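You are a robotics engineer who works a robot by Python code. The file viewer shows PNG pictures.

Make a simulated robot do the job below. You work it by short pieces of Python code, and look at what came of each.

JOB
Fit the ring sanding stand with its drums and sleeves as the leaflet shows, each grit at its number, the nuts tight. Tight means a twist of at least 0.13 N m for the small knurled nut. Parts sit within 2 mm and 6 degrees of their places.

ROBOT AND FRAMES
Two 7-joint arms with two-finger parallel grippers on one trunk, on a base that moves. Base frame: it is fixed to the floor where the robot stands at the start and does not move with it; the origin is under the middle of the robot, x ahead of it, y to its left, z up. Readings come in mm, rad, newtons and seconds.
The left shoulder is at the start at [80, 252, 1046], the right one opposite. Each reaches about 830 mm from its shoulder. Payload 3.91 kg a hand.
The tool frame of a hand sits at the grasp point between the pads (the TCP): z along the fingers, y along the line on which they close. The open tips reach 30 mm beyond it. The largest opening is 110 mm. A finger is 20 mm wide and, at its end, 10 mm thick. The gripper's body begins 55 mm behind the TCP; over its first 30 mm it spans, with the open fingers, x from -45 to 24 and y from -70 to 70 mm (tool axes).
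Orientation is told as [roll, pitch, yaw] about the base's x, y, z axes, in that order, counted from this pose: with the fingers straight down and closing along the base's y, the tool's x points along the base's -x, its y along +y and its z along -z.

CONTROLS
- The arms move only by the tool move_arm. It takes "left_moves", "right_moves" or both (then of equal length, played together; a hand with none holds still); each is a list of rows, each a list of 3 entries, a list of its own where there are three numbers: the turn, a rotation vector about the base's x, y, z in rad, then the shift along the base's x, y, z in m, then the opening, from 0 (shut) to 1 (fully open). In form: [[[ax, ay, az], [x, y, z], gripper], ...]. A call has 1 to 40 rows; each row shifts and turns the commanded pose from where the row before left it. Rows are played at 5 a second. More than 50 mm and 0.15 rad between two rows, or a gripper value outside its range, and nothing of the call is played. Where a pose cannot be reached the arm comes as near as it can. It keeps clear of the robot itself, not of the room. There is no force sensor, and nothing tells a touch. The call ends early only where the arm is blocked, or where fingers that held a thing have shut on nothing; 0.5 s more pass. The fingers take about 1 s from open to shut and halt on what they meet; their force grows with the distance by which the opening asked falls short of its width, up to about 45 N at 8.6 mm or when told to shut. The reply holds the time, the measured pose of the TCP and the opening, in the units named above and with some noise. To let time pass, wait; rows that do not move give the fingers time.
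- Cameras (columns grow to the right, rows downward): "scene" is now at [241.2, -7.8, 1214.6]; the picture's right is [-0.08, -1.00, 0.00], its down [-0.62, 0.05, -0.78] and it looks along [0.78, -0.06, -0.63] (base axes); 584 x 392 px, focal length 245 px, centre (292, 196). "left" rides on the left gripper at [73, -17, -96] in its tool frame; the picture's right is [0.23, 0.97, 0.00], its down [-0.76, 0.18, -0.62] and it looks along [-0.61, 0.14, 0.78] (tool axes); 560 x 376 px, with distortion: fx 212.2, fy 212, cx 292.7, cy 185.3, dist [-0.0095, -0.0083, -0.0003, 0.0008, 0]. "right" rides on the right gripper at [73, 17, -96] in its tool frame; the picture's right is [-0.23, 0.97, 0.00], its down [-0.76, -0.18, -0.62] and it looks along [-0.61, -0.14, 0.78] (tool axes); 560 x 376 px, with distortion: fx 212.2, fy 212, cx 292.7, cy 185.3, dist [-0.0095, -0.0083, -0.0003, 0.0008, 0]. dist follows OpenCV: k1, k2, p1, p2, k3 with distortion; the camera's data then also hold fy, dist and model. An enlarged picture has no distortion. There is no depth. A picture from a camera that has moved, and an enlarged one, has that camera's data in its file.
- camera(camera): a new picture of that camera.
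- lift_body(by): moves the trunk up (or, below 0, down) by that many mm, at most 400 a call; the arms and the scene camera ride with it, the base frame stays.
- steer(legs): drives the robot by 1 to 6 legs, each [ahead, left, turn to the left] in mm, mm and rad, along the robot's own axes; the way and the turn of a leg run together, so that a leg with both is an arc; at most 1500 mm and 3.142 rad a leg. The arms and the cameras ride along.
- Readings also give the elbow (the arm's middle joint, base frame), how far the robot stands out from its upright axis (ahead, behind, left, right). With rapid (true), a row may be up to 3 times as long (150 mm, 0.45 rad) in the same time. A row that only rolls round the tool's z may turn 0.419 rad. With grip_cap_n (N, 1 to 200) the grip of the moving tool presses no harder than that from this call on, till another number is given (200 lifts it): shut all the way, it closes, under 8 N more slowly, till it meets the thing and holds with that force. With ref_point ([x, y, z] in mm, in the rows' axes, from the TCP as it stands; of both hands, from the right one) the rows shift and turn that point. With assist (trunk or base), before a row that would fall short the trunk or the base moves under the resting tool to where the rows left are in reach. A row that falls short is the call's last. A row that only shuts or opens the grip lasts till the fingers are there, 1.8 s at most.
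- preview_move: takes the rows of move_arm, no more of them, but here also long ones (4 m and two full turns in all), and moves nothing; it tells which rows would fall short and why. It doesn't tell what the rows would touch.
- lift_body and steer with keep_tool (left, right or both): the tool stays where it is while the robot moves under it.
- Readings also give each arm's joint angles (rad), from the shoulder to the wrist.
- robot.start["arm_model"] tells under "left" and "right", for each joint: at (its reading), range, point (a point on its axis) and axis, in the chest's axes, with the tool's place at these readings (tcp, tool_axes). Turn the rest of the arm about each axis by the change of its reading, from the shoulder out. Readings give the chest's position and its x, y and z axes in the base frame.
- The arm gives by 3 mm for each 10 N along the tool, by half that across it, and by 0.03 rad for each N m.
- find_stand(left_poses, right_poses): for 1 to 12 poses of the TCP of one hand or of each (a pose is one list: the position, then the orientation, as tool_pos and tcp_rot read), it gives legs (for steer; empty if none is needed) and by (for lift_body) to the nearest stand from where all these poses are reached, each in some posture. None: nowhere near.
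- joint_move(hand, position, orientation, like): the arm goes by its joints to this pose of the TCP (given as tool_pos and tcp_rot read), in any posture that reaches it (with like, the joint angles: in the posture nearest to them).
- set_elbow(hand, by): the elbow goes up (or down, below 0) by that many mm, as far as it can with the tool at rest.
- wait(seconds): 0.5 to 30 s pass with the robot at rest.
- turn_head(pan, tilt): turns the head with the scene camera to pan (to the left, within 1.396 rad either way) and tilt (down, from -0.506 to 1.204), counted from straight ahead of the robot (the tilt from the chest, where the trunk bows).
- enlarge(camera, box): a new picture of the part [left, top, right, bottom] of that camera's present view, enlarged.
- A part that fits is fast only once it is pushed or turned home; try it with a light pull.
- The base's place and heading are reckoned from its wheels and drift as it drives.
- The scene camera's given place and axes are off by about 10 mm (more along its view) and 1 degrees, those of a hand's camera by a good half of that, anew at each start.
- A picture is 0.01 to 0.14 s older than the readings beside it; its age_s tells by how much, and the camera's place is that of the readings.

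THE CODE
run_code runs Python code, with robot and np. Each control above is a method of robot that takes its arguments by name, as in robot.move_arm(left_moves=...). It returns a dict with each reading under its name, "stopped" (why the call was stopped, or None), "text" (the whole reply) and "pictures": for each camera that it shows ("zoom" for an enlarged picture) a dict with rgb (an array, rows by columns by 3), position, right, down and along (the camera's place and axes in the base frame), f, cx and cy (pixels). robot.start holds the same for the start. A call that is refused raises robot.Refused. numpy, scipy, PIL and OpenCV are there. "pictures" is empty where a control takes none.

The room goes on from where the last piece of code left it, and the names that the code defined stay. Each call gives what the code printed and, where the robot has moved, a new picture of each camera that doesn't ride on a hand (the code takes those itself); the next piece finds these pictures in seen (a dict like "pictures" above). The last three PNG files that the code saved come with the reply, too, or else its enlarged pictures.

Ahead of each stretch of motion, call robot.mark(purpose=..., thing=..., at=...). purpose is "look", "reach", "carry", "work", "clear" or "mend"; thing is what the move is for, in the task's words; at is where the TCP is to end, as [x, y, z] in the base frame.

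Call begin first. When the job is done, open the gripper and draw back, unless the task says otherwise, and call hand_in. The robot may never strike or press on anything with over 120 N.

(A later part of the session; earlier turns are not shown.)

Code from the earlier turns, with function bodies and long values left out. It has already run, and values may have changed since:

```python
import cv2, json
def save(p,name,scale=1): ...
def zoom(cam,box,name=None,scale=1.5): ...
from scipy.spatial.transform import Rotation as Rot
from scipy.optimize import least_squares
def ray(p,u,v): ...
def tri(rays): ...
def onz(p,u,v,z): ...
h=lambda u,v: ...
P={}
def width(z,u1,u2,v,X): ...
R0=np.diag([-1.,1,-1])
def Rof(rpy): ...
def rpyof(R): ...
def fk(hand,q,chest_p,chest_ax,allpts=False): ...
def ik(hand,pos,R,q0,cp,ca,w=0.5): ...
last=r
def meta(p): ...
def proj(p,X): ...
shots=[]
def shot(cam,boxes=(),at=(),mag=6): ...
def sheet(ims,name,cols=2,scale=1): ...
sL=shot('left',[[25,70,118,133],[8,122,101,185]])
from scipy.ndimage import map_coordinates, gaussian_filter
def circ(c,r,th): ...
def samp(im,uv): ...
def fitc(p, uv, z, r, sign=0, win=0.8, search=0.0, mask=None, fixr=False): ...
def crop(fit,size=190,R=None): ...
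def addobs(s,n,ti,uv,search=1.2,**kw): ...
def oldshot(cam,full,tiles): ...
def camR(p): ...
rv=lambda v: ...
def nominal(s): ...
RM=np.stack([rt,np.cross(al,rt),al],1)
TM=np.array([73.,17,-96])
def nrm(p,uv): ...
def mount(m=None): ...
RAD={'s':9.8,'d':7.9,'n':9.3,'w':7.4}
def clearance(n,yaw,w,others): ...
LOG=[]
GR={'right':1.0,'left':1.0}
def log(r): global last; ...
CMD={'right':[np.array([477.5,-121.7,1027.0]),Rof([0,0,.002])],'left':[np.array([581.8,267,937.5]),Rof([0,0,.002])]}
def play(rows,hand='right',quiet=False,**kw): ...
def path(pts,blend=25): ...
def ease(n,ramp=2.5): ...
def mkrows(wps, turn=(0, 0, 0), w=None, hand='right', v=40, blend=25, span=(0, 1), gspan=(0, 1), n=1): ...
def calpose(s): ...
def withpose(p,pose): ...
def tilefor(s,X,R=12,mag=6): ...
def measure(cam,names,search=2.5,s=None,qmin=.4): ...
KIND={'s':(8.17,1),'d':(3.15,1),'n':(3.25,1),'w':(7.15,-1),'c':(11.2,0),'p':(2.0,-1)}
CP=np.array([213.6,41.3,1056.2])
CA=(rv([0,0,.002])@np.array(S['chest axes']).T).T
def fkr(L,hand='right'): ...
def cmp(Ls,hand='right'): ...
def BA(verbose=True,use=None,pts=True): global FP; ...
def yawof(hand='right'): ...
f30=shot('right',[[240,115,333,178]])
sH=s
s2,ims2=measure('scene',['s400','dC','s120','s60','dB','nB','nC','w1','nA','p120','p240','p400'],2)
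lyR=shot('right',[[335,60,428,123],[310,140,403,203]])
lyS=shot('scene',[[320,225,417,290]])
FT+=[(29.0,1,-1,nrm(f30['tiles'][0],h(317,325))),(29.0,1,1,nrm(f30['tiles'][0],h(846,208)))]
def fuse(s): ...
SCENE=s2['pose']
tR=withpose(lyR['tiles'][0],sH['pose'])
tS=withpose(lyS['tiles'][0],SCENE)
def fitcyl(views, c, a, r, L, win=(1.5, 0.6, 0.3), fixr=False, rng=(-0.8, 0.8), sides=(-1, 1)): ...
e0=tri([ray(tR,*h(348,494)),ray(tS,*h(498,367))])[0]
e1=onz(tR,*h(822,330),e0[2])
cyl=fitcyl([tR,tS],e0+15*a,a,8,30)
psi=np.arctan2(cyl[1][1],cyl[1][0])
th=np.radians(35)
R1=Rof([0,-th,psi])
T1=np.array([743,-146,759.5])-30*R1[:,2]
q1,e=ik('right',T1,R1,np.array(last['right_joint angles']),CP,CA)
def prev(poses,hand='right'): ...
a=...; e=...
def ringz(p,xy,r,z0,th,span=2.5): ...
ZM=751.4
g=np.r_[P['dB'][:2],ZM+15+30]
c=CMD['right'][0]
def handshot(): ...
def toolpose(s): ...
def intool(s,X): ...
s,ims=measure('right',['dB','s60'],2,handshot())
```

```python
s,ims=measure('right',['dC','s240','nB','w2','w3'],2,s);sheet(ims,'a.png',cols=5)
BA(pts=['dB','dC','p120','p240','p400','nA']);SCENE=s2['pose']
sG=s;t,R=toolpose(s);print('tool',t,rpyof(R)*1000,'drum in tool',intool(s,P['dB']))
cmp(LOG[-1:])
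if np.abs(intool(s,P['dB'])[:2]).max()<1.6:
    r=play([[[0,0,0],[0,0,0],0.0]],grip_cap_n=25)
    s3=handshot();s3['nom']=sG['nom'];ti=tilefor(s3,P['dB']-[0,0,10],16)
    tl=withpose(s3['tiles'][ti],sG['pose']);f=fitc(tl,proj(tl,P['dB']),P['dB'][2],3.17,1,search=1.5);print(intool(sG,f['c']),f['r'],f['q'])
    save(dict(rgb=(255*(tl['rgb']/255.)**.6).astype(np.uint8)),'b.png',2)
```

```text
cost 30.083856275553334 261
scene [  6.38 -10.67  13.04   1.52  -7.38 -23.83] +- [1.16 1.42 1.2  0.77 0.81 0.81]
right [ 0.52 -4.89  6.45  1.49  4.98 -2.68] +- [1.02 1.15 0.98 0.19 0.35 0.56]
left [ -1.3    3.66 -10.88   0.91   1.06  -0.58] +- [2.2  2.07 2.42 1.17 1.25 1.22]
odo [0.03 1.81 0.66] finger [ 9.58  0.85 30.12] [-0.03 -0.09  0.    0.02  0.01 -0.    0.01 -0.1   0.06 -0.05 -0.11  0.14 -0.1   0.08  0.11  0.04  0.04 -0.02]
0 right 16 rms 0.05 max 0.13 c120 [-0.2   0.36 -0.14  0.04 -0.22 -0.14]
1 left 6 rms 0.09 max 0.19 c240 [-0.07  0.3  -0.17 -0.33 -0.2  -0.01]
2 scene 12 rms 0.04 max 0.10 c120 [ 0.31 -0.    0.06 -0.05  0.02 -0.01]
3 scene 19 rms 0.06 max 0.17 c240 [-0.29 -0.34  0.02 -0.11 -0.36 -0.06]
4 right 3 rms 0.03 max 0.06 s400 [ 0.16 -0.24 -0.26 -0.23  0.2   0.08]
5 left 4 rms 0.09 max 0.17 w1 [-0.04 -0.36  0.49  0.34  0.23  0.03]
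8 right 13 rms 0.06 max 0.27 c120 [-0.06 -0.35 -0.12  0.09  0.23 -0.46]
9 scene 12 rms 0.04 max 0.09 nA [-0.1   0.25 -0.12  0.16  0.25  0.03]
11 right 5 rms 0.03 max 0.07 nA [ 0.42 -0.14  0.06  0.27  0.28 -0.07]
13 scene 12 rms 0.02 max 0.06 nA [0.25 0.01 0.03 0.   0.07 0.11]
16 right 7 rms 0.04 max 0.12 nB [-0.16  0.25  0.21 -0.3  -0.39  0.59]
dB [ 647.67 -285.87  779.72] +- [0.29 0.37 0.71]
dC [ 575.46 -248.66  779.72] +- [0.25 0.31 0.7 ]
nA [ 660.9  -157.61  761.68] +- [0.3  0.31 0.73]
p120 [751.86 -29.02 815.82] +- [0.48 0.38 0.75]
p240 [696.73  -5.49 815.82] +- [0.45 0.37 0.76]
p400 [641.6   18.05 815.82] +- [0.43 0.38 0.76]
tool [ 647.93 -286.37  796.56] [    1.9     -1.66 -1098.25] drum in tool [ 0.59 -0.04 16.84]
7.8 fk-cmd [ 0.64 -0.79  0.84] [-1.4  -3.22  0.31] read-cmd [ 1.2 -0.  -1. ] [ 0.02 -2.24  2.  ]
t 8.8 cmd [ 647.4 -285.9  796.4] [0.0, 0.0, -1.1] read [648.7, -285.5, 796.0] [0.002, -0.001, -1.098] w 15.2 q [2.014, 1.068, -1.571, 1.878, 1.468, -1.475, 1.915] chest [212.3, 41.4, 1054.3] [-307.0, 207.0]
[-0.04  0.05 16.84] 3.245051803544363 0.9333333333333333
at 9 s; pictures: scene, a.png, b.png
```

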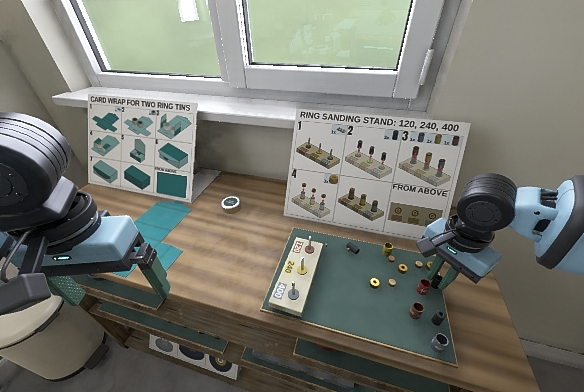

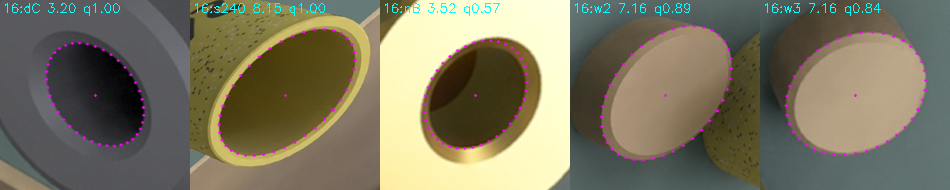

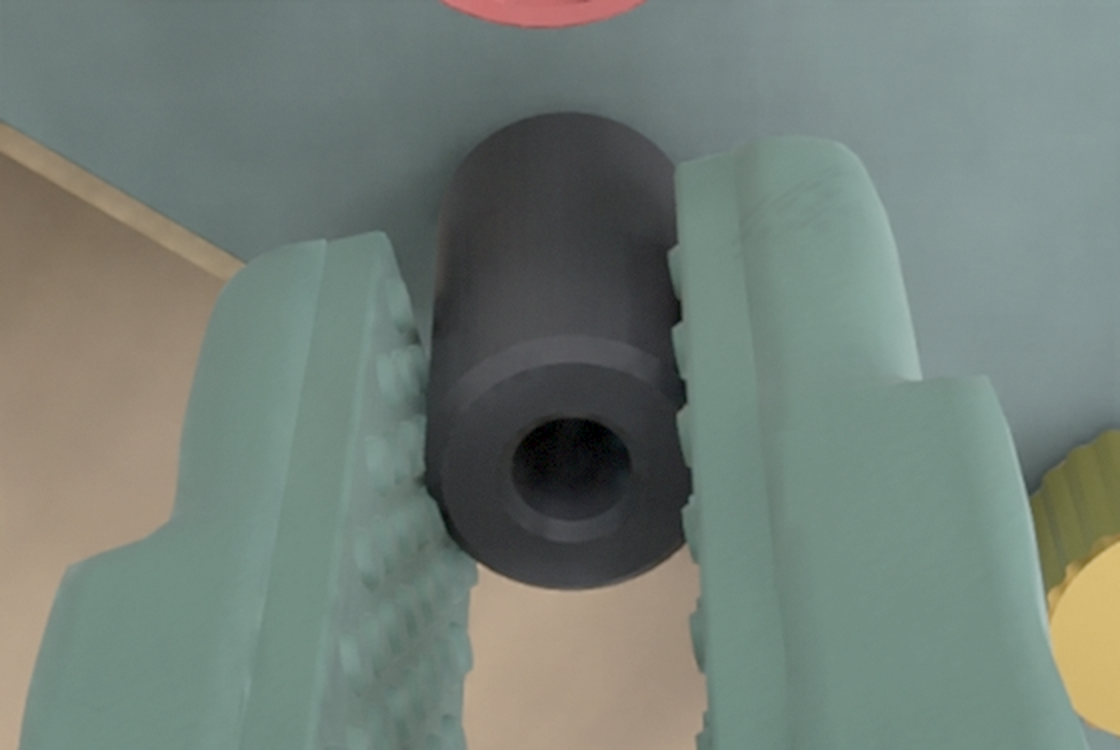

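```python
import time
c=CMD['right'][0];g=np.r_[P['p120'][:2],867]
robot.mark(purpose='carry',thing='drum onto the 120 post',at=[g[0],g[1],820])
r=play(mkrows([np.r_[c[:2],875],np.r_[g[:2],892],g],v=45,blend=45))
time.sleep(1)
s=handshot();save(s['full'],'a.png',2)
ti=tilefor(s,P['p120']+[0,0,5],26)
ss=shot('scene');tj=tilefor(ss,P['p120']+[0,0,5],20)
gam=lambda p,g=.65:(255*(p['rgb']/255.)**g).astype(np.uint8)
sheet([gam(s['tiles'][ti]),gam(ss['tiles'][tj])],'b.png',cols=1,scale=1.7)
```

```text
t 11.2 cmd [751.86 -29.02 867.  ] [0.0, 0.0, -1.1] read [751.6, -30.2, 865.8] [0.002, -0.001, -1.098] w 15.2 q [2.147, 0.274, -1.529, 1.267, 1.552, -1.607, 2.094] chest [213.0, 40.9, 1055.9] [-307.0, 207.0]
at 11 s; pictures: scene, a.png, b.png
```

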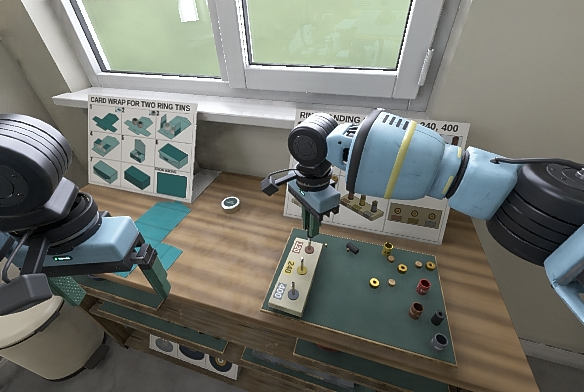

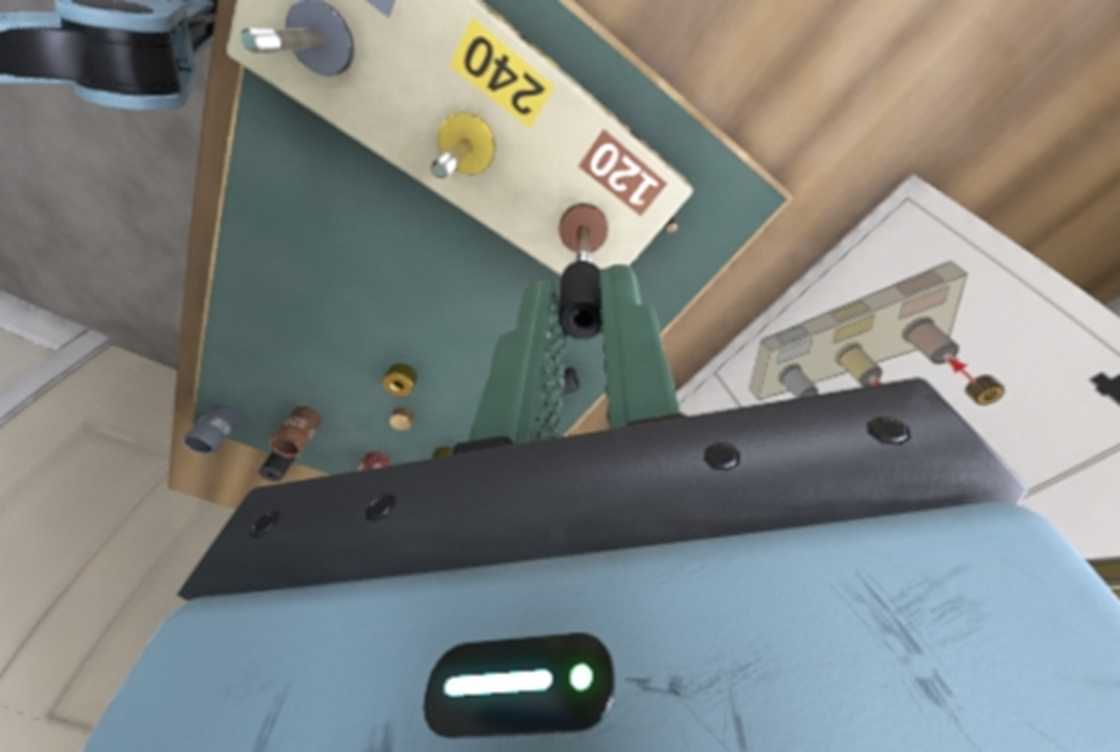

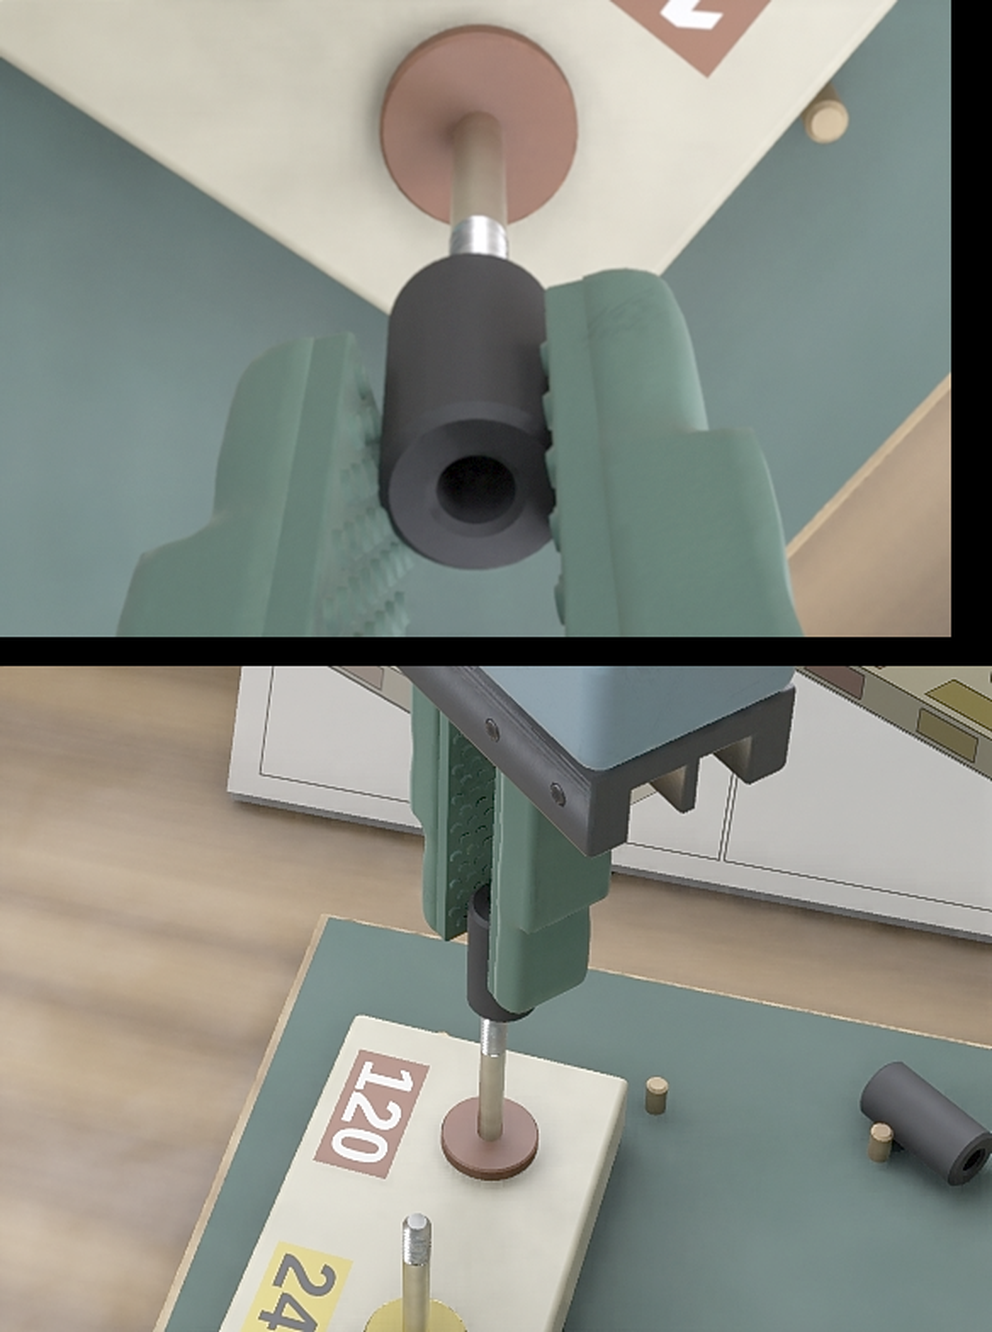

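```python
KIND['p']=(2.0,0)
s,ims=measure('right',['p240','p400','c120','c240','c400','nA','s400','s120','w1'],2.5,s)
ss,ims2=measure('scene',['p240','p400','c120','s400','s120','s60','s240','dC'],1.5,ss)
sheet(ims+ims2,'a.png',cols=6)
BA(pts=['dC','p120','p240','p400','c120']);SCENE=ss['pose']
t,R=toolpose(s);print('tool',t,rpyof(R)*1000,'post in tool',intool(s,P['p120']));cmp(LOG[-2:])
def ttile(p):
    # tile placed in an upright hand frame: x,z flipped tool axes (z up)
    tm,Rm=mount();return withpose(p,(R0@tm,R0@Rm))
tl=ttile(s['tiles'][ti]);f=fitc(tl,proj(tl,[0,0,-16.1]),-16.1,3.2,1,search=1.5);print(R0@f['c'],f['r'],f['q'])
def overlay(p,rings,k=2,g=.65,segs=()):
    im=cv2.resize(gam(p,g),None,fx=k,fy=k,interpolation=cv2.INTER_CUBIC)
    for X,col in [(circ(c,r,np.linspace(0,6.283,int(12+4*r),endpoint=False)),col) for c,r,col in rings]+list(segs):
        for a in proj(p,X): cv2.circle(im,tuple(np.round(((a+.5)*k-.5)*16).astype(int).tolist()),13,col,-1,cv2.LINE_AA,4)
    return im
def around(im,p,X,k,sz=300):
    u,v=(proj(p,X)*k).astype(int);u=int(np.clip(u,sz,im.shape[1]-sz));v=int(np.clip(v,sz,im.shape[0]-sz));return im[v-sz:v+sz,u-sz:u+sz]
top=t+R@(R0@f['c']);bot=top+R[:,2]*28
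print('drum bottom',bot,'offset',bot-P['p120'])
rings=[(bot,7.9,(255,0,255)),(top,7.9,(255,0,255)),(P['p120']-[0,0,11],3,(0,255,0)),(P['c120'],11.2,(0,255,0))]
pa=withpose(s['tiles'][ti],s['pose']);pb=withpose(ss['tiles'][tj],SCENE)
sheet([around(overlay(pa,rings,2),pa,bot,2,350),around(overlay(pb,rings,4),pb,P['p120'],4,350)],'b.png')
```

```text
dropped p240
cost 32.725645782659996 293
scene [  5.66 -10.49  13.02   1.24  -7.72 -23.9 ] +- [0.96 1.26 1.09 0.66 0.71 0.75]
right [ 0.77 -4.9   6.2   1.5   5.01 -2.65] +- [0.92 1.   0.9  0.17 0.35 0.56]
left [ -1.17   3.6  -10.05   1.27   1.37  -0.48] +- [2.13 1.97 2.31 1.08 1.21 1.15]
odo [-0.12  1.73  0.77] finger [ 9.58  0.85 30.13] [-0.03 -0.1  -0.    0.01  0.01  0.01  0.01 -0.08  0.06 -0.06 -0.11  0.14 -0.1   0.09  0.11  0.04  0.04 -0.02]
0 right 16 rms 0.05 max 0.13 c120 [-0.08  0.43 -0.28  0.02 -0.21 -0.13]
1 left 6 rms 0.09 max 0.18 c240 [ 0.07  0.37 -0.21 -0.32 -0.18 -0.05]
2 scene 12 rms 0.04 max 0.14 c120 [ 0.19  0.09 -0.    0.    0.05 -0.03]
3 scene 19 rms 0.06 max 0.16 c240 [-0.43 -0.47  0.05 -0.12 -0.35 -0.1 ]
4 right 3 rms 0.04 max 0.06 s400 [ 0.19 -0.29 -0.29 -0.23  0.21  0.11]
5 left 4 rms 0.10 max 0.17 nA [-0.16 -0.42  0.51  0.34  0.21  0.07]
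8 right 13 rms 0.07 max 0.30 c120 [-0.09 -0.16 -0.37  0.13  0.27 -0.52]
9 scene 12 rms 0.04 max 0.09 nA [-0.14  0.3  -0.11  0.17  0.22  0.01]
11 right 5 rms 0.03 max 0.07 nA [ 0.47 -0.1   0.03  0.26  0.34 -0.13]
13 scene 12 rms 0.02 max 0.05 s400 [0.23 0.07 0.06 0.02 0.04 0.1 ]
16 right 7 rms 0.04 max 0.12 nB [-0.21  0.32  0.24 -0.34 -0.38  0.47]
18 right 8 rms 0.07 max 0.17 c240 [-0.18 -0.16  0.57  0.02 -0.12  0.21]
19 scene 8 rms 0.03 max 0.06 c120 [ 0.32 -0.06 -0.   -0.07  0.02  0.09]
c120 [752.06 -28.91 774.11] +- [0.34 0.32 0.7 ]
dC [ 575.4  -248.69  779.57] +- [0.24 0.3  0.67]
p120 [752.06 -28.92 815.45] +- [0.34 0.32 0.68]
p240 [696.94  -5.37 815.42] +- [0.32 0.3  0.68]
p400 [641.77  18.2  815.42] +- [0.31 0.31 0.68]
tool [752.05 -30.35 866.13] [    2.38    -2.3  -1098.21] post in tool [ 1.39  0.54 50.69]
8.8 fk-cmd [0.55 0.53 1.53] [-1.34 -3.61  2.14] read-cmd [ 1.3  0.4 -0.4] [ 0.02 -2.24  2.  ]
11.2 fk-cmd [ 0.72 -1.14 -0.52] [-0.53 -3.73  0.62] read-cmd [-0.26 -1.18 -1.2 ] [ 0.02 -2.24  2.  ]
[ 0.41  0.2  16.1 ] 3.2044493992548344 1.0
drum bottom [752.18 -29.93 822.03] offset [ 0.12 -1.01  6.59]
at 11 s; pictures: a.png, b.png
```

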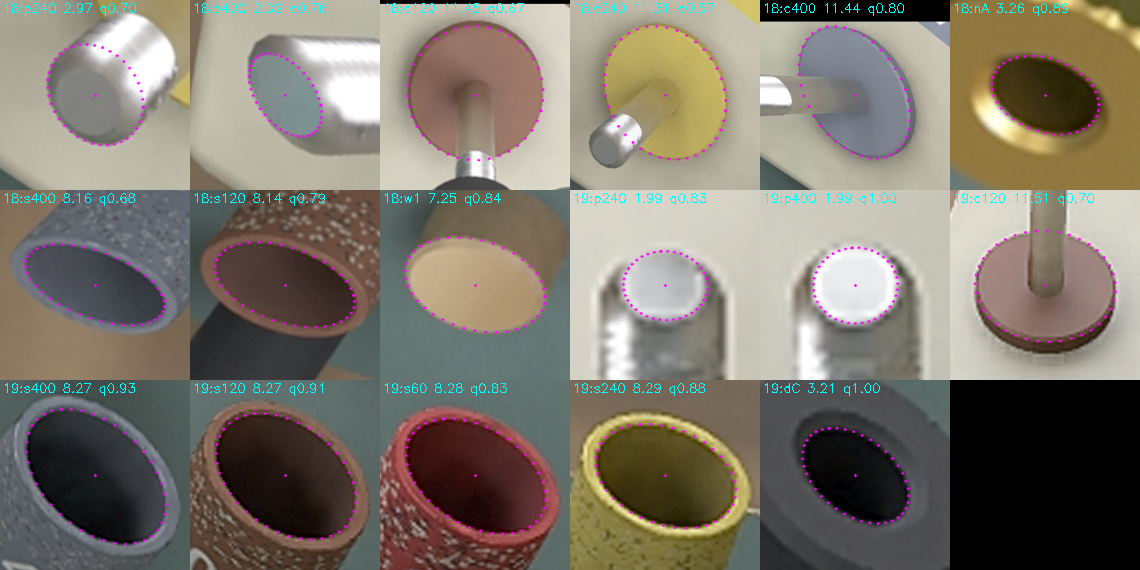

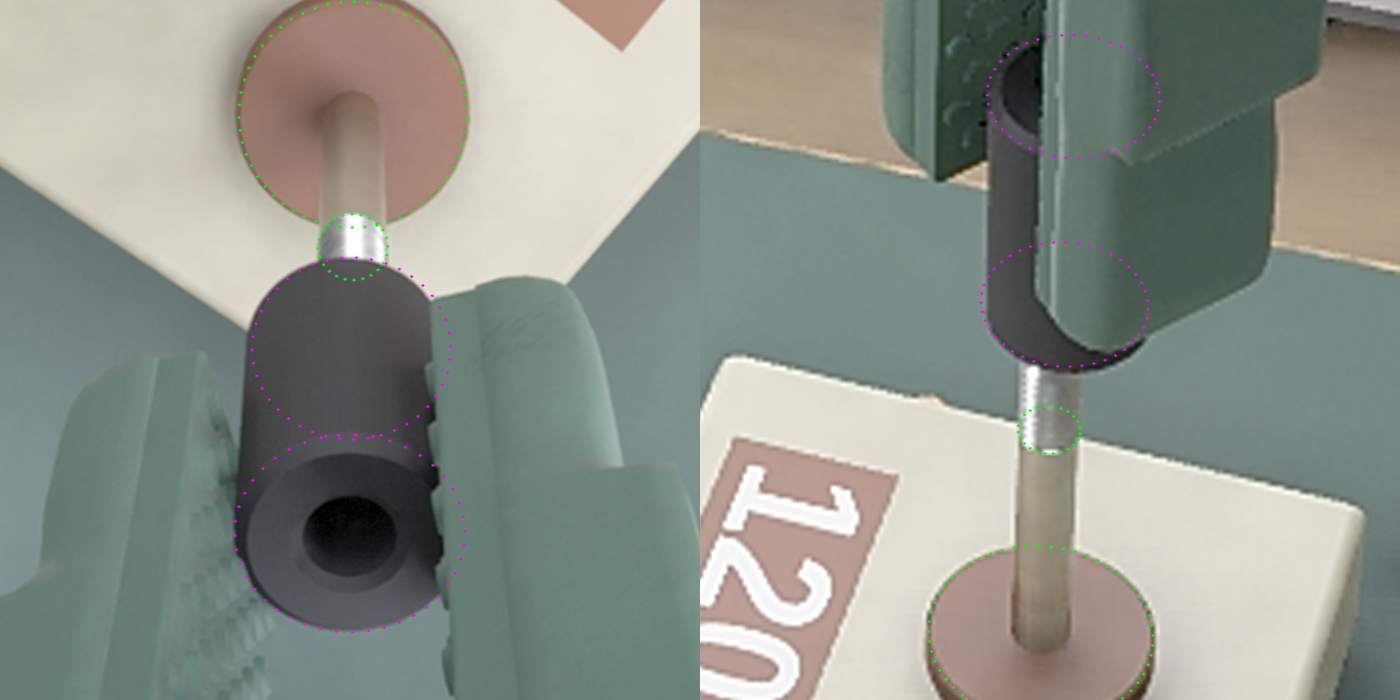

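```python
def rowsd(ds,g=None,hand='right'): return [[[0,0,0],(np.array(d,float)/1000).tolist(),GR[hand] if g is None else g] for d in ds]
def resect(s,names=None):
    ns=names or list(s['obs']);t0,R0_=calpose(s)
    M=np.array([nrm(s['obs'][n]['p'],s['obs'][n]['uv']) for n in ns]);X=np.array([P[n] for n in ns]);sg=np.array([{'c':.25,'w':.15,'n':.15,'p':.08}.get(n[0],.07) for n in ns])
    def f(e):
        d=(X-t0-e[3:])@(rv(e[:3]/1000)@R0_);return np.r_[((d[:,:2]-M*d[:,2:])/sg[:,None]).ravel(),e/[1.2,1.2,1.2,.9,.9,.9]]
    so=least_squares(f,np.zeros(6),loss='soft_l1',f_scale=2);e=so.x;s['pose']=(t0+e[3:],rv(e[:3]/1000)@R0_);s['e']=e
    t,R=toolpose(s);print('resect',len(ns),'max res %.1f'%np.abs(so.fun).max(),'tool',t,'-cmd',t-CMD['right'][0],rpyof(R)*1000);return t,R
def inhand(s,z,r,sign=1,search=2):
    t,R=toolpose(s);ti=tilefor(s,t+R[:,2]*(z+12),20);tl=ttile(s['tiles'][ti]);f=fitc(tl,proj(tl,[0,0,-z]),-z,r,sign,search=search)
    print('in hand',R0@f['c'],'r %.2f q %.2f'%(f['r'],f['q']));return R0@f['c'],s['tiles'][ti]
def scenetile(X,R=20):
    ss=shot('scene');return ss['tiles'][tilefor(ss,np.array(X,float),R)]
r=play(rowsd([[.2,.7,-1.5],[.1,.3,-2],[0,0,-2.5],[0,0,-2.5],[0,0,-3],[0,0,-3],[0,0,-2.5]]))
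s,ims=measure('right',['p240','c120','c240','nA','s400','s120'],1.2,handshot());resect(s)
x,tl=inhand(s,16.1,3.2)
sheet([gam(tl),gam(scenetile(P['p120']))],'b.png')
```

```text
t 12.8 cmd [752.16 -28.02 850.  ] [0.0, 0.0, -1.1] read [751.6, -29.1, 859.0] [0.005, -0.001, -1.098] w 15.2 q [2.133, 0.265, -1.529, 1.255, 1.538, -1.599, 2.091] chest [212.4, 41.3, 1056.7] [-307.0, 207.0]
dropped c120
dropped nA
dropped s400
dropped s120
resect 2 max res 0.6 tool [752.1  -29.17 856.61] -cmd [-0.06 -1.15  6.61] [    4.83    -3.2  -1099.08]
in hand [ 0.36  0.12 16.1 ] r 3.22 q 0.97
at 13 s; pictures: scene, b.png
```

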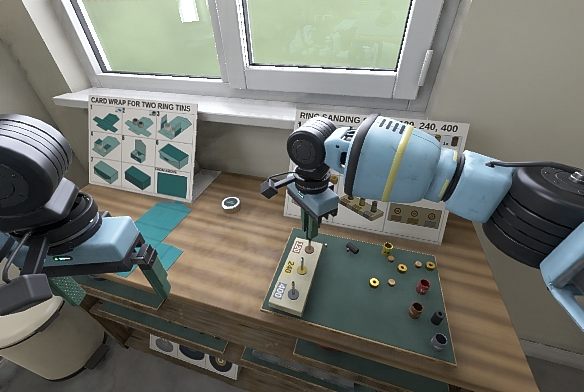

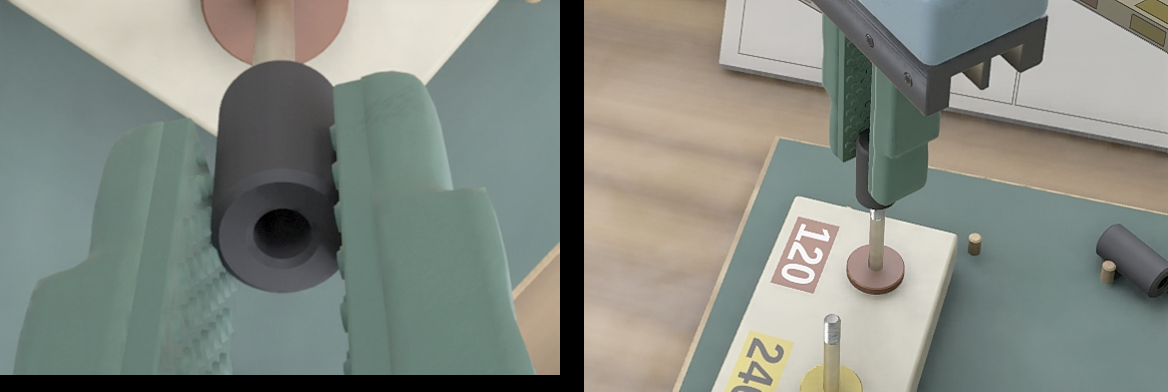

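```python
def fuse(s):
    L=s['log'];Rc=camR(s['full'])@RM.T
    R=Rot.from_matrix([Rc,Rof(L['right_tcp_rot'])]).mean().as_matrix()
    t=(s['full']['position']-R@TM+L['right_tool_pos'])/2
    s['nom']=(t+R@TM,R@RM);s['sig']=np.array([1.2]*3+[.6]*3)
s=handshot();print(s['full']['position']-camR(s['full'])@RM.T@TM)
s,ims=measure('right',['p240','p400','c120','c240','nA','s400','s120'],2,s);t,R=resect(s);cmp(LOG[-2:])
x,tl=inhand(s,16.1,3.2)
top=t+R@x;bot=top+R[:,2]*28;print('drum bottom',bot,'offset',bot-P['p120'])
rings=[(bot,7.9,(255,0,255)),(top,7.9,(255,0,255)),(P['p120']-[0,0,11],3,(0,255,0)),(P['c120'],11.4,(0,255,0))]
pa=withpose(tl,s['pose']);pb=scenetile(P['p120'])
sl=shot('left');pl=withpose(sl['tiles'][tilefor(sl,P['p120'],20)],sL['pose'])
sheet([around(overlay(pa,rings,2),pa,bot,2,350),around(overlay(pb,rings,4),pb,P['p120'],4,350)],'b.png');sheet(ims,'a.png',cols=7)
save(dict(rgb=overlay(pl,rings,2)),'c.png')
```

```text
[752.74 -29.1  860.13]
resect 7 max res 4.5 tool [752.91 -28.23 859.81] -cmd [ 0.75 -0.2   9.81] [    5.44    -3.42 -1098.32]
11.2 fk-cmd [ 0.72 -1.14 -0.52] [-0.53 -3.73  0.62] read-cmd [-0.26 -1.18 -1.2 ] [ 0.02 -2.24  2.  ]
12.8 fk-cmd [2.08 0.08 9.1 ] [-1.41 -5.33  0.19] read-cmd [-0.56 -1.08  9.  ] [ 1.38 -4.91  2.  ]
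in hand [ 0.4   0.14 16.1 ] r 3.21 q 0.98
drum bottom [753.13 -27.83 815.71] offset [1.08 1.08 0.26]
at 13 s; pictures: b.png, a.png, c.png
```

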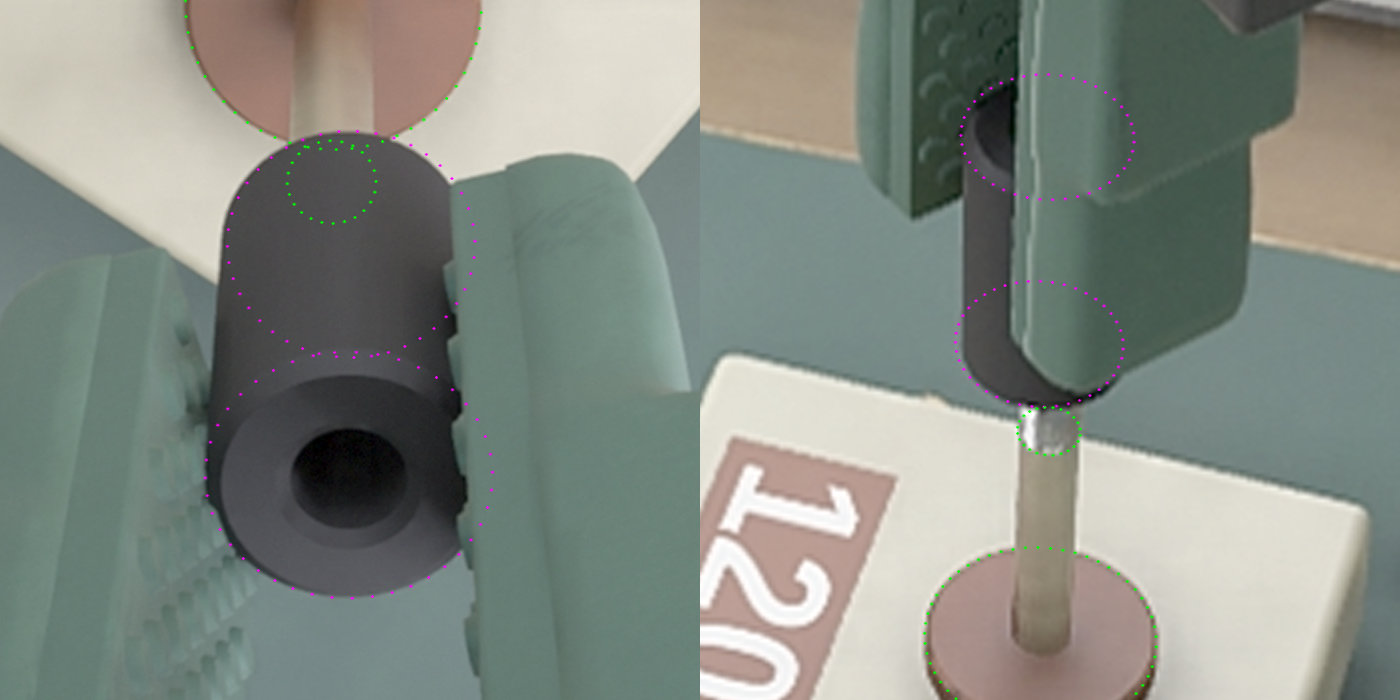

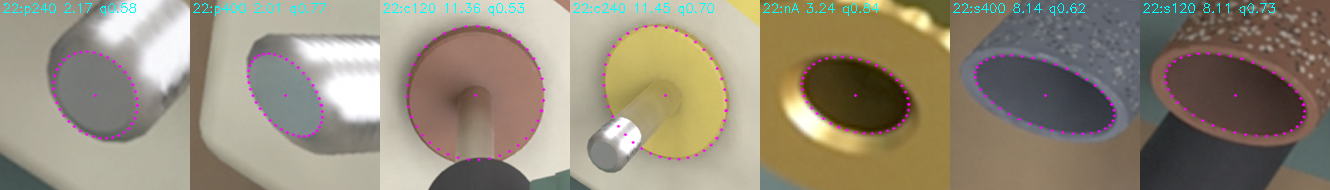

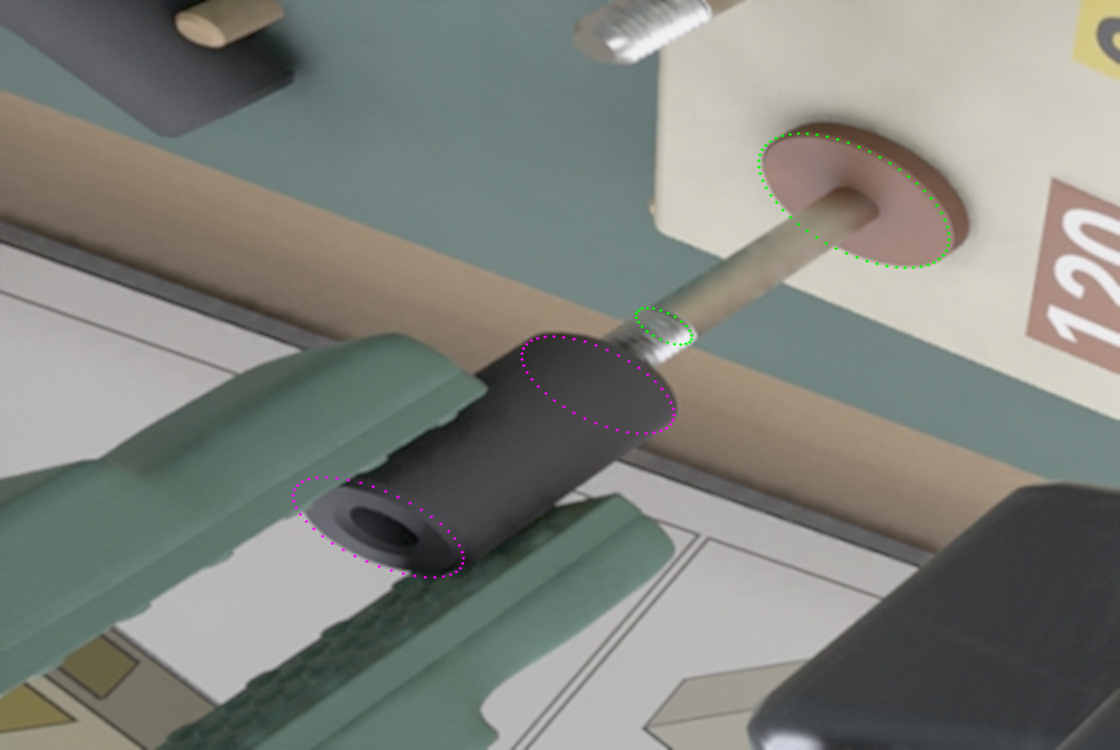

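```python
def hidden(X,cam,tool,w):
    t,R=tool;A=(X-t)@R;C=(cam-t)@R;out=np.zeros(len(X),bool);D=C-A;D=np.where(np.abs(D)<1e-9,1e-9,D)
    boxes=[([-47,-72,-130],[26,72,-52])]
    for y0,y1,z0,z1 in((w/2-.2,w/2+10.8,10,30.6),(w/2-.2,w/2+16.5,-60,14)):
        boxes+=[([-10.5,y0,z0],[10.5,y1,z1]),([-10.5,-y1,z0],[10.5,-y0,z1])]
    for lo,hi in boxes:
        a=(np.array(lo)-A)/D;b=(np.array(hi)-A)/D;tn=np.minimum(a,b).max(1);tf=np.maximum(a,b).min(1);out|=(tf>np.maximum(tn,0))&(tn<1)
    return out
def edges(model,c,Q,cam):
    # model: list of ('ring',r,z,a0,a1) with angles from the camera's side, or ('side',r,z0,z1); gives points and outward normals
    v=(cam-c)@Q;a=np.arctan2(v[1],v[0]);D=np.hypot(v[0],v[1]);Xs=[];Ns=[]
    for m in model:
        if m[0]=='ring': th=a+np.linspace(m[3],m[4],max(int(m[1]*(m[4]-m[3])*2),12));z=np.full(len(th),float(m[2]))
        else:
            k=max(int(abs(m[3]-m[2])*1.2),6);b=np.arccos(m[1]/D);th=np.r_[np.full(k,a+b),np.full(k,a-b)];z=np.tile(np.linspace(m[2],m[3],k),2)
        N=np.stack([np.cos(th),np.sin(th),0*th],1);Xs.append((N*m[1]+z[:,None]*[0,0,1])@Q.T+c);Ns.append(N@Q.T)
    return np.concatenate(Xs),np.concatenate(Ns),np.concatenate([np.full(len(x),i) for i,x in enumerate(Xs)])
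def lin(p):
    if 'lin' not in p: p['lin']=gaussian_filter(p['rgb'].astype(float),(.6,.6,0))
    return p['lin']
def fitmodel(views,model,c,tilt=(0,0),occ=None,sig=(3,3,1,.03,.03),wins=(1.2,.7,.4,.3),gmin=7):
    x=np.r_[c,tilt].astype(float);x0=x.copy();sig=np.array(sig)
    for w in wins:
        Q=rv([x[3],x[4],0]);J=[];E=[];dbg=[];ids=[]
        for vi,p in enumerate(views):
            X,N,k=edges(model,x[:3],Q,p['position']);im=lin(p);uv=proj(p,X);H,W=im.shape[:2]
            ok=(uv.min(1)>4)&(uv[:,0]<W-5)&(uv[:,1]<H-5)
            if occ: ok&=~hidden(X+N*.7,p['position'],*occ)&~hidden(X-N*.7,p['position'],*occ)
            X,N,k,uv=X[ok],N[ok],k[ok],uv[ok]
            if not len(X): dbg.append(np.zeros((0,3)));continue
            mmpx=((x[:3]-p['position'])@p['along'])/p['f'];d=max(.1,.7*mmpx);ww=max(w,1.5*mmpx);off=np.linspace(-ww,ww,41)
            Y=X[:,None]+N[:,None]*off[None,:,None];g=np.linalg.norm(samp(im,proj(p,Y+N[:,None]*d))-samp(im,proj(p,Y-N[:,None]*d)),axis=-1)
            j=g.argmax(1);good=(j>0)&(j<40)&(g.max(1)>gmin)
            wg=np.clip(g-.75*g.max(1,keepdims=True),0,None)*(np.abs(off[None]-off[j][:,None])<2*d);e=(wg*off).sum(1)/np.maximum(wg.sum(1),1e-9)
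            T=np.where(np.array([model[i][0]=='ring' for i in k])[:,None],np.cross(Q[:,2],N),Q[:,2]);M=np.cross(X-p['position'],T);M/=np.linalg.norm(M,axis=1)[:,None];M*=np.sign((M*N).sum(1))[:,None]
            J.append(np.c_[M,np.cross(X-x[:3],M)[:,:2]][good]);E.append((e*(M*N).sum(1))[good]);dbg.append((X+N*e[:,None])[good]);ids+=[(vi,i) for i in k[good]]
        J=np.concatenate(J);E=np.concatenate(E);dx=np.zeros(5)
        for it in range(15):
            wt=1/(1+((E-J@dx)/max(.08,w*.8**it))**2)/.15**2;A=J.T@(J*wt[:,None])+np.diag(1/sig**2)
            dx=np.linalg.solve(A,J.T@(wt*E)+(x0-x)/sig**2)
        x=x+dx
    res=E-J@dx;ids=np.array(ids)
    return dict(c=x[:3],tilt=x[3:],Q=rv([x[3],x[4],0]),dbg=dbg,sd=np.sqrt(np.diag(np.linalg.inv(A))),res={(int(a),int(b)):(int(m.sum()),round(float(np.median(res[m])),2)) for a,b in np.unique(ids,axis=0) for m in [(ids==(a,b)).all(1)]},model=model)
def show(views,fits,X,name='b.png',half=24,size=460):
    out=[]
    for vi,p in enumerate(views):
        uv=proj(p,X);k=size/2/(half*p['f']/((X-p['position'])@p['along']));M=np.array([[k,0,size/2-k*uv[0]],[0,k,size/2-k*uv[1]]]);im=cv2.warpAffine(gam(p),M,(size,size),flags=cv2.INTER_CUBIC)
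        for f in fits:
            for pts,col in ((edges(f['model'],f['c'],f['Q'],p['position'])[0][::2],(255,0,255)),):
                for a in proj(p,pts): cv2.circle(im,tuple(np.round((M@[a[0],a[1],1])*16).astype(int).tolist()),11,col,-1,cv2.LINE_AA,4)
        out.append(im)
    sheet(out,name,cols=len(out))
pi=np.pi
DRUM=[('ring',7.93,1,-1.5,1.5),('side',7.93,2,28),('ring',3.2,29,-pi,pi)]   # origin at the bottom face
POST=[('side',3.0,-26,-12)]   # origin at the post's top
def align(p,model,c,occ=None,**kw):
    # shift this view's camera so that the target lies where it is known to be
    f=fitmodel([p],model,c,occ=occ,sig=(1,1,1,1e-5,1e-5),**kw);q=dict(p);q['position']=p['position']-(f['c']-c);print('align',f['c']-c,f['res']);return q
occ=((t,R),15.2)
V=[align(p,POST,P['p120'],occ,wins=(.6,.4)) for p in (pa,pb,pl)]
for vs in (V,V[:2]):
    f=fitmodel(vs,DRUM,bot-[0,0,1],occ=occ);print(f['c']-P['p120'],f['tilt']*1000,f['sd'],f['res'])
show(V,[f,dict(model=POST,c=P['p120'],Q=np.eye(3))],f['c']+[0,0,5])
```

```text
align [ 0.06 -0.45  0.  ] {(0, 0): (17, -0.02)}
align [ 0.32 -0.04  0.  ] {(0, 0): (32, -0.14)}
align [ 0.43 -0.09  0.  ] {(0, 0): (31, -0.1)}
[ 0.92  0.36 -1.88] [-16.56   1.81] [0.05 0.04 0.05 0.   0.  ] {(0, 0): (11, 0.22), (0, 1): (11, 0.11), (0, 2): (38, 0.03), (1, 0): (25, -0.2), (1, 1): (31, -0.03), (2, 0): (33, 0.04), (2, 1): (20, -0.01), (2, 2): (10, 0.03)}
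[ 0.76  0.56 -2.43] [-1.89  9.63] [0.04 0.05 0.1  0.   0.  ] {(0, 0): (37, 0.04), (0, 1): (10, 0.01), (0, 2): (38, 0.06), (1, 0): (9, -0.42), (1, 1): (31, -0.01)}
at 13 s; pictures: b.png
```

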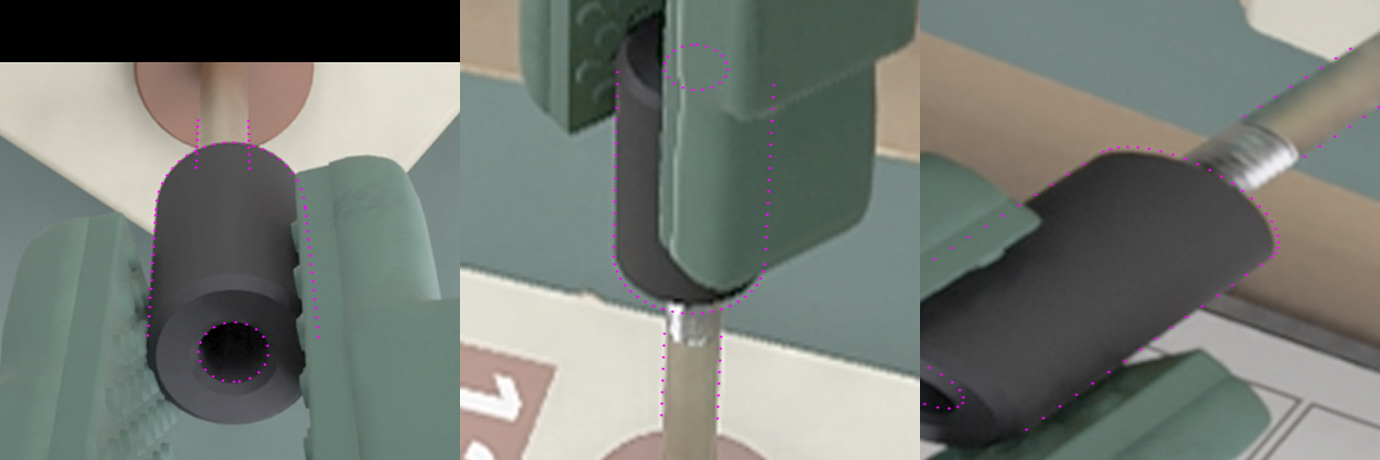

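```python
def midline(p,c,r,z0,z1,w=.9):
    v=(p['position']-c)[:2];v/=np.linalg.norm(v);n=np.array([-v[1],v[0],0]);off=np.linspace(-w,w,61);im=lin(p);d=max(.1,.7*((c-p['position'])@p['along'])/p['f']);e=[]
    for sg in(1,-1):
        Y=c+np.linspace(z0,z1,30)[:,None,None]*np.array([0,0,1.])+sg*n*(r+off)[None,:,None]
        g=np.linalg.norm(samp(im,proj(p,Y+n*d))-samp(im,proj(p,Y-n*d)),axis=-1).mean(0);j=g.argmax();wg=np.clip(g-.75*g.max(),0,None)*(np.abs(off-off[j])<2*d);e.append((wg@off)/wg.sum())
    return n*(e[0]-e[1])/2,r+(e[0]+e[1])/2
def align(p,c,r,z0,z1):
    d,rr=midline(p,c,r,z0,z1);print('align',d,'r %.2f'%rr);q=dict(p)
    if abs(rr-r)<.2: q['position']=p['position']-d
    return q
V=[align(pa,P['p120'],2.9,-34,-21),align(pb,P['p120'],2.9,-26,-14),align(pl,P['p120'],2.9,-30,-14)]
for vs in (V,V[:2]):
    f=fitmodel(vs,DRUM,bot-[0,0,1],occ=occ);print(f['c']-P['p120'],f['tilt']*1000,f['sd'],f['res'])
show(V,[f],f['c']+[0,0,5])
```

```text
align [-0.02 -0.    0.  ] r 2.94
align [-0.01 -0.07  0.  ] r 2.85
align [ 0.16  0.13 -0.  ] r 2.87
[ 0.82  0.59 -1.41] [-5.78  7.14] [0.03 0.03 0.05 0.   0.  ] {(0, 0): (37, 0.02), (0, 1): (10, 0.03), (0, 2): (38, 0.04), (1, 0): (26, -0.23), (1, 1): (31, -0.02), (2, 0): (27, 0.09), (2, 1): (21, -0.01), (2, 2): (19, -0.03)}
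[ 0.79  0.51 -1.15] [-11.94   5.92] [0.04 0.04 0.08 0.   0.  ] {(0, 0): (37, 0.14), (0, 1): (9, -0.01), (0, 2): (38, 0.02), (1, 0): (26, -0.09), (1, 1): (31, -0.02)}
at 13 s; pictures: b.png
```

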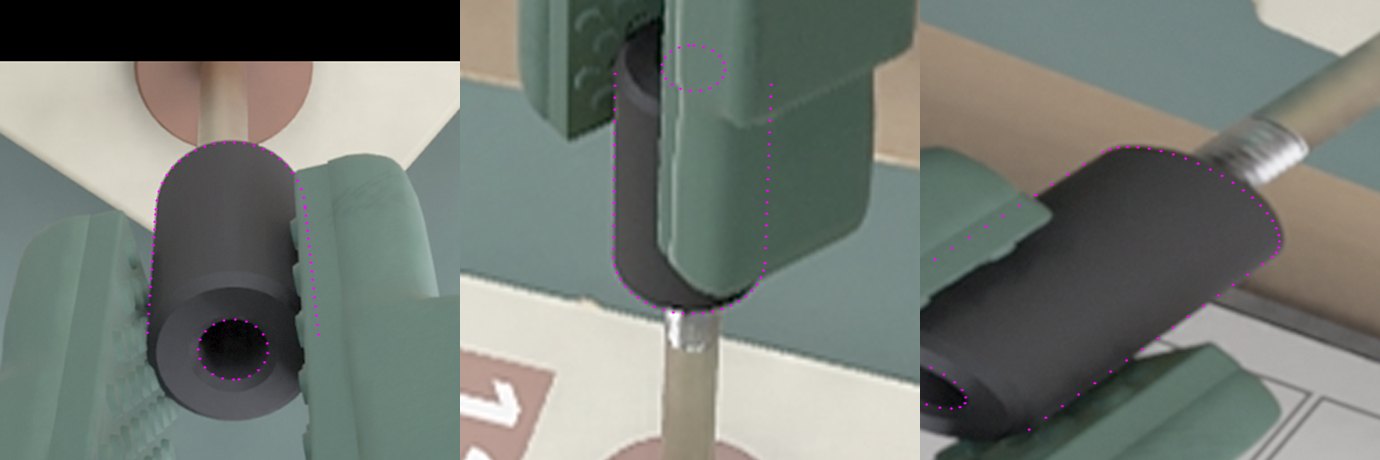

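```python
robot.mark(purpose='mend',thing='drum caught on the tip of the 120 post',at=[751.4,-28.6,858])
r=play(rowsd([[-.2,-.15,4],[-.4,-.3,3.5],[-.2,-.15,.5]]))
LM=['p240','p400','c120','c240','nA','s400','s120']
def look(pn,model,zb,lm,ref=None,name='b.png',left=True,R_=20):
    # zb: depth of the part's bottom along the tool
    time.sleep(.6)
    s,ims=measure('right',lm,2,handshot());t,R=resect(s);b=t+R[:,2]*zb
    s['tiles']=[];s['nom']=None
    ti=tilefor(s,b-[0,0,5],26);pa=withpose(s['tiles'][ti],s['pose']);V=[pa,scenetile(b)]
    if left:
        sl=shot('left');V.append(withpose(sl['tiles'][tilefor(sl,b,20)],sL['pose']))
    ref=ref or [(2.9,-34,-21),(2.87,-26,-14),(2.87,-30,-14)]
    V=[align(p,P[pn],*a) for p,a in zip(V,ref)]
    f=fitmodel(V,model,b,occ=((t,R),last['right_gripper_width']));f['off']=f['c']-P[pn];f['V']=V;f['s']=s
    print('OFFSET',f['off'],'tilt',f['tilt']*1000,'sd',f['sd'][:3],'in tool',(f['c']-t)@R,f['res']);show(V,[f],f['c']+[0,0,3],name);return f
f=look('p120',DRUM,45.5,LM);cmp(LOG[-1:])
```

```text
t 13.7 cmd [751.36 -28.62 858.  ] [0.0, 0.0, -1.1] read [751.5, -28.2, 856.1] [0.001, -0.001, -1.097] w 15.1 q [2.129, 0.272, -1.529, 1.269, 1.536, -1.599, 2.096] chest [213.6, 40.8, 1055.3] [-307.0, 207.0]
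dropped p240
resect 6 max res 0.7 tool [751.94 -29.17 856.85] -cmd [ 0.58 -0.54 -1.15] [    1.58    -0.71 -1097.6 ]
align [ 0.03  0.01 -0.  ] r 2.90
align [-0.05 -0.33  0.  ] r 2.87
align [-0.61 -0.53  0.  ] r 2.88
OFFSET [-0.35 -0.39 -3.91] tilt [-11.4    6.81] sd [0.03 0.03 0.05] in tool [ 0.01 -0.35 45.31] {(0, 0): (36, 0.05), (0, 1): (9, 0.01), (0, 2): (40, 0.03), (1, 0): (26, -0.11), (1, 1): (31, -0.04), (2, 0): (38, -0.01), (2, 1): (20, 0.0), (2, 2): (12, 0.04)}
13.7 fk-cmd [ 0.46 -0.49 -0.88] [-2.5  -3.58  2.13] read-cmd [ 0.14  0.42 -1.9 ] [-0.44 -1.35  3.  ]
at 14 s; pictures: scene, b.png
```

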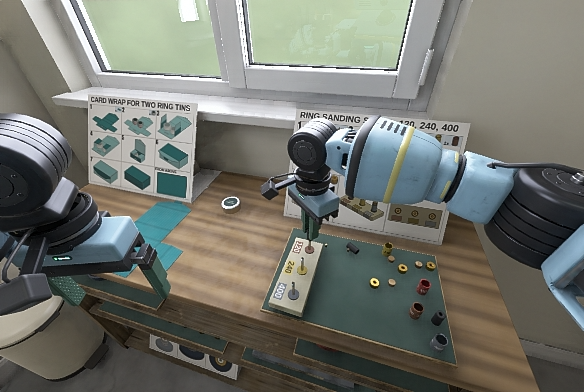

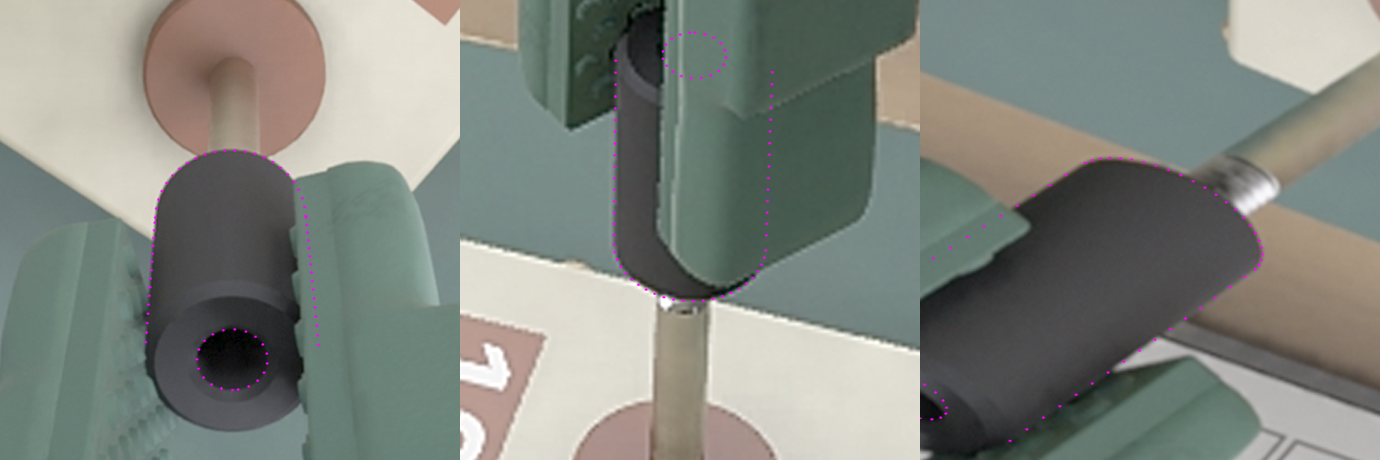

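```python
c=CMD['right'][0];g=np.r_[c[:2]+[.1,0],819.3]
robot.mark(purpose='work',thing='press the drum home on the 120 post',at=g.tolist())
r=play(mkrows([g],v=6))
time.sleep(.6)
s,ims=measure('right',['p240','p400','c240','nA','s400','s120'],2,handshot());t,R=resect(s)
x,tl=inhand(s,16.3,3.2)
def lefttile(X,R=20):
    sl=shot('left');return withpose(sl['tiles'][tilefor(sl,np.array(X,float),R)],sL['pose'])
X=P['c120']+[0,0,15];sheet([gam(tl),gam(scenetile(X)),gam(lefttile(X))],'b.png',cols=3)
```

```text
t 15.8 cmd [751.46 -28.62 819.3 ] [0.0, 0.0, -1.1] read [751.6, -29.3, 819.4] [0.001, -0.001, -1.097] w 15.1 q [2.068, 0.269, -1.545, 1.258, 1.491, -1.548, 2.091] chest [213.3, 40.8, 1055.4] [-307.0, 207.0]
dropped s120
resect 5 max res 0.9 tool [751.99 -28.59 819.92] -cmd [0.53 0.03 0.62] [    2.32    -1.19 -1097.47]
in hand [ 0.43  0.02 16.3 ] r 3.43 q 0.36
at 16 s; pictures: scene, b.png
```

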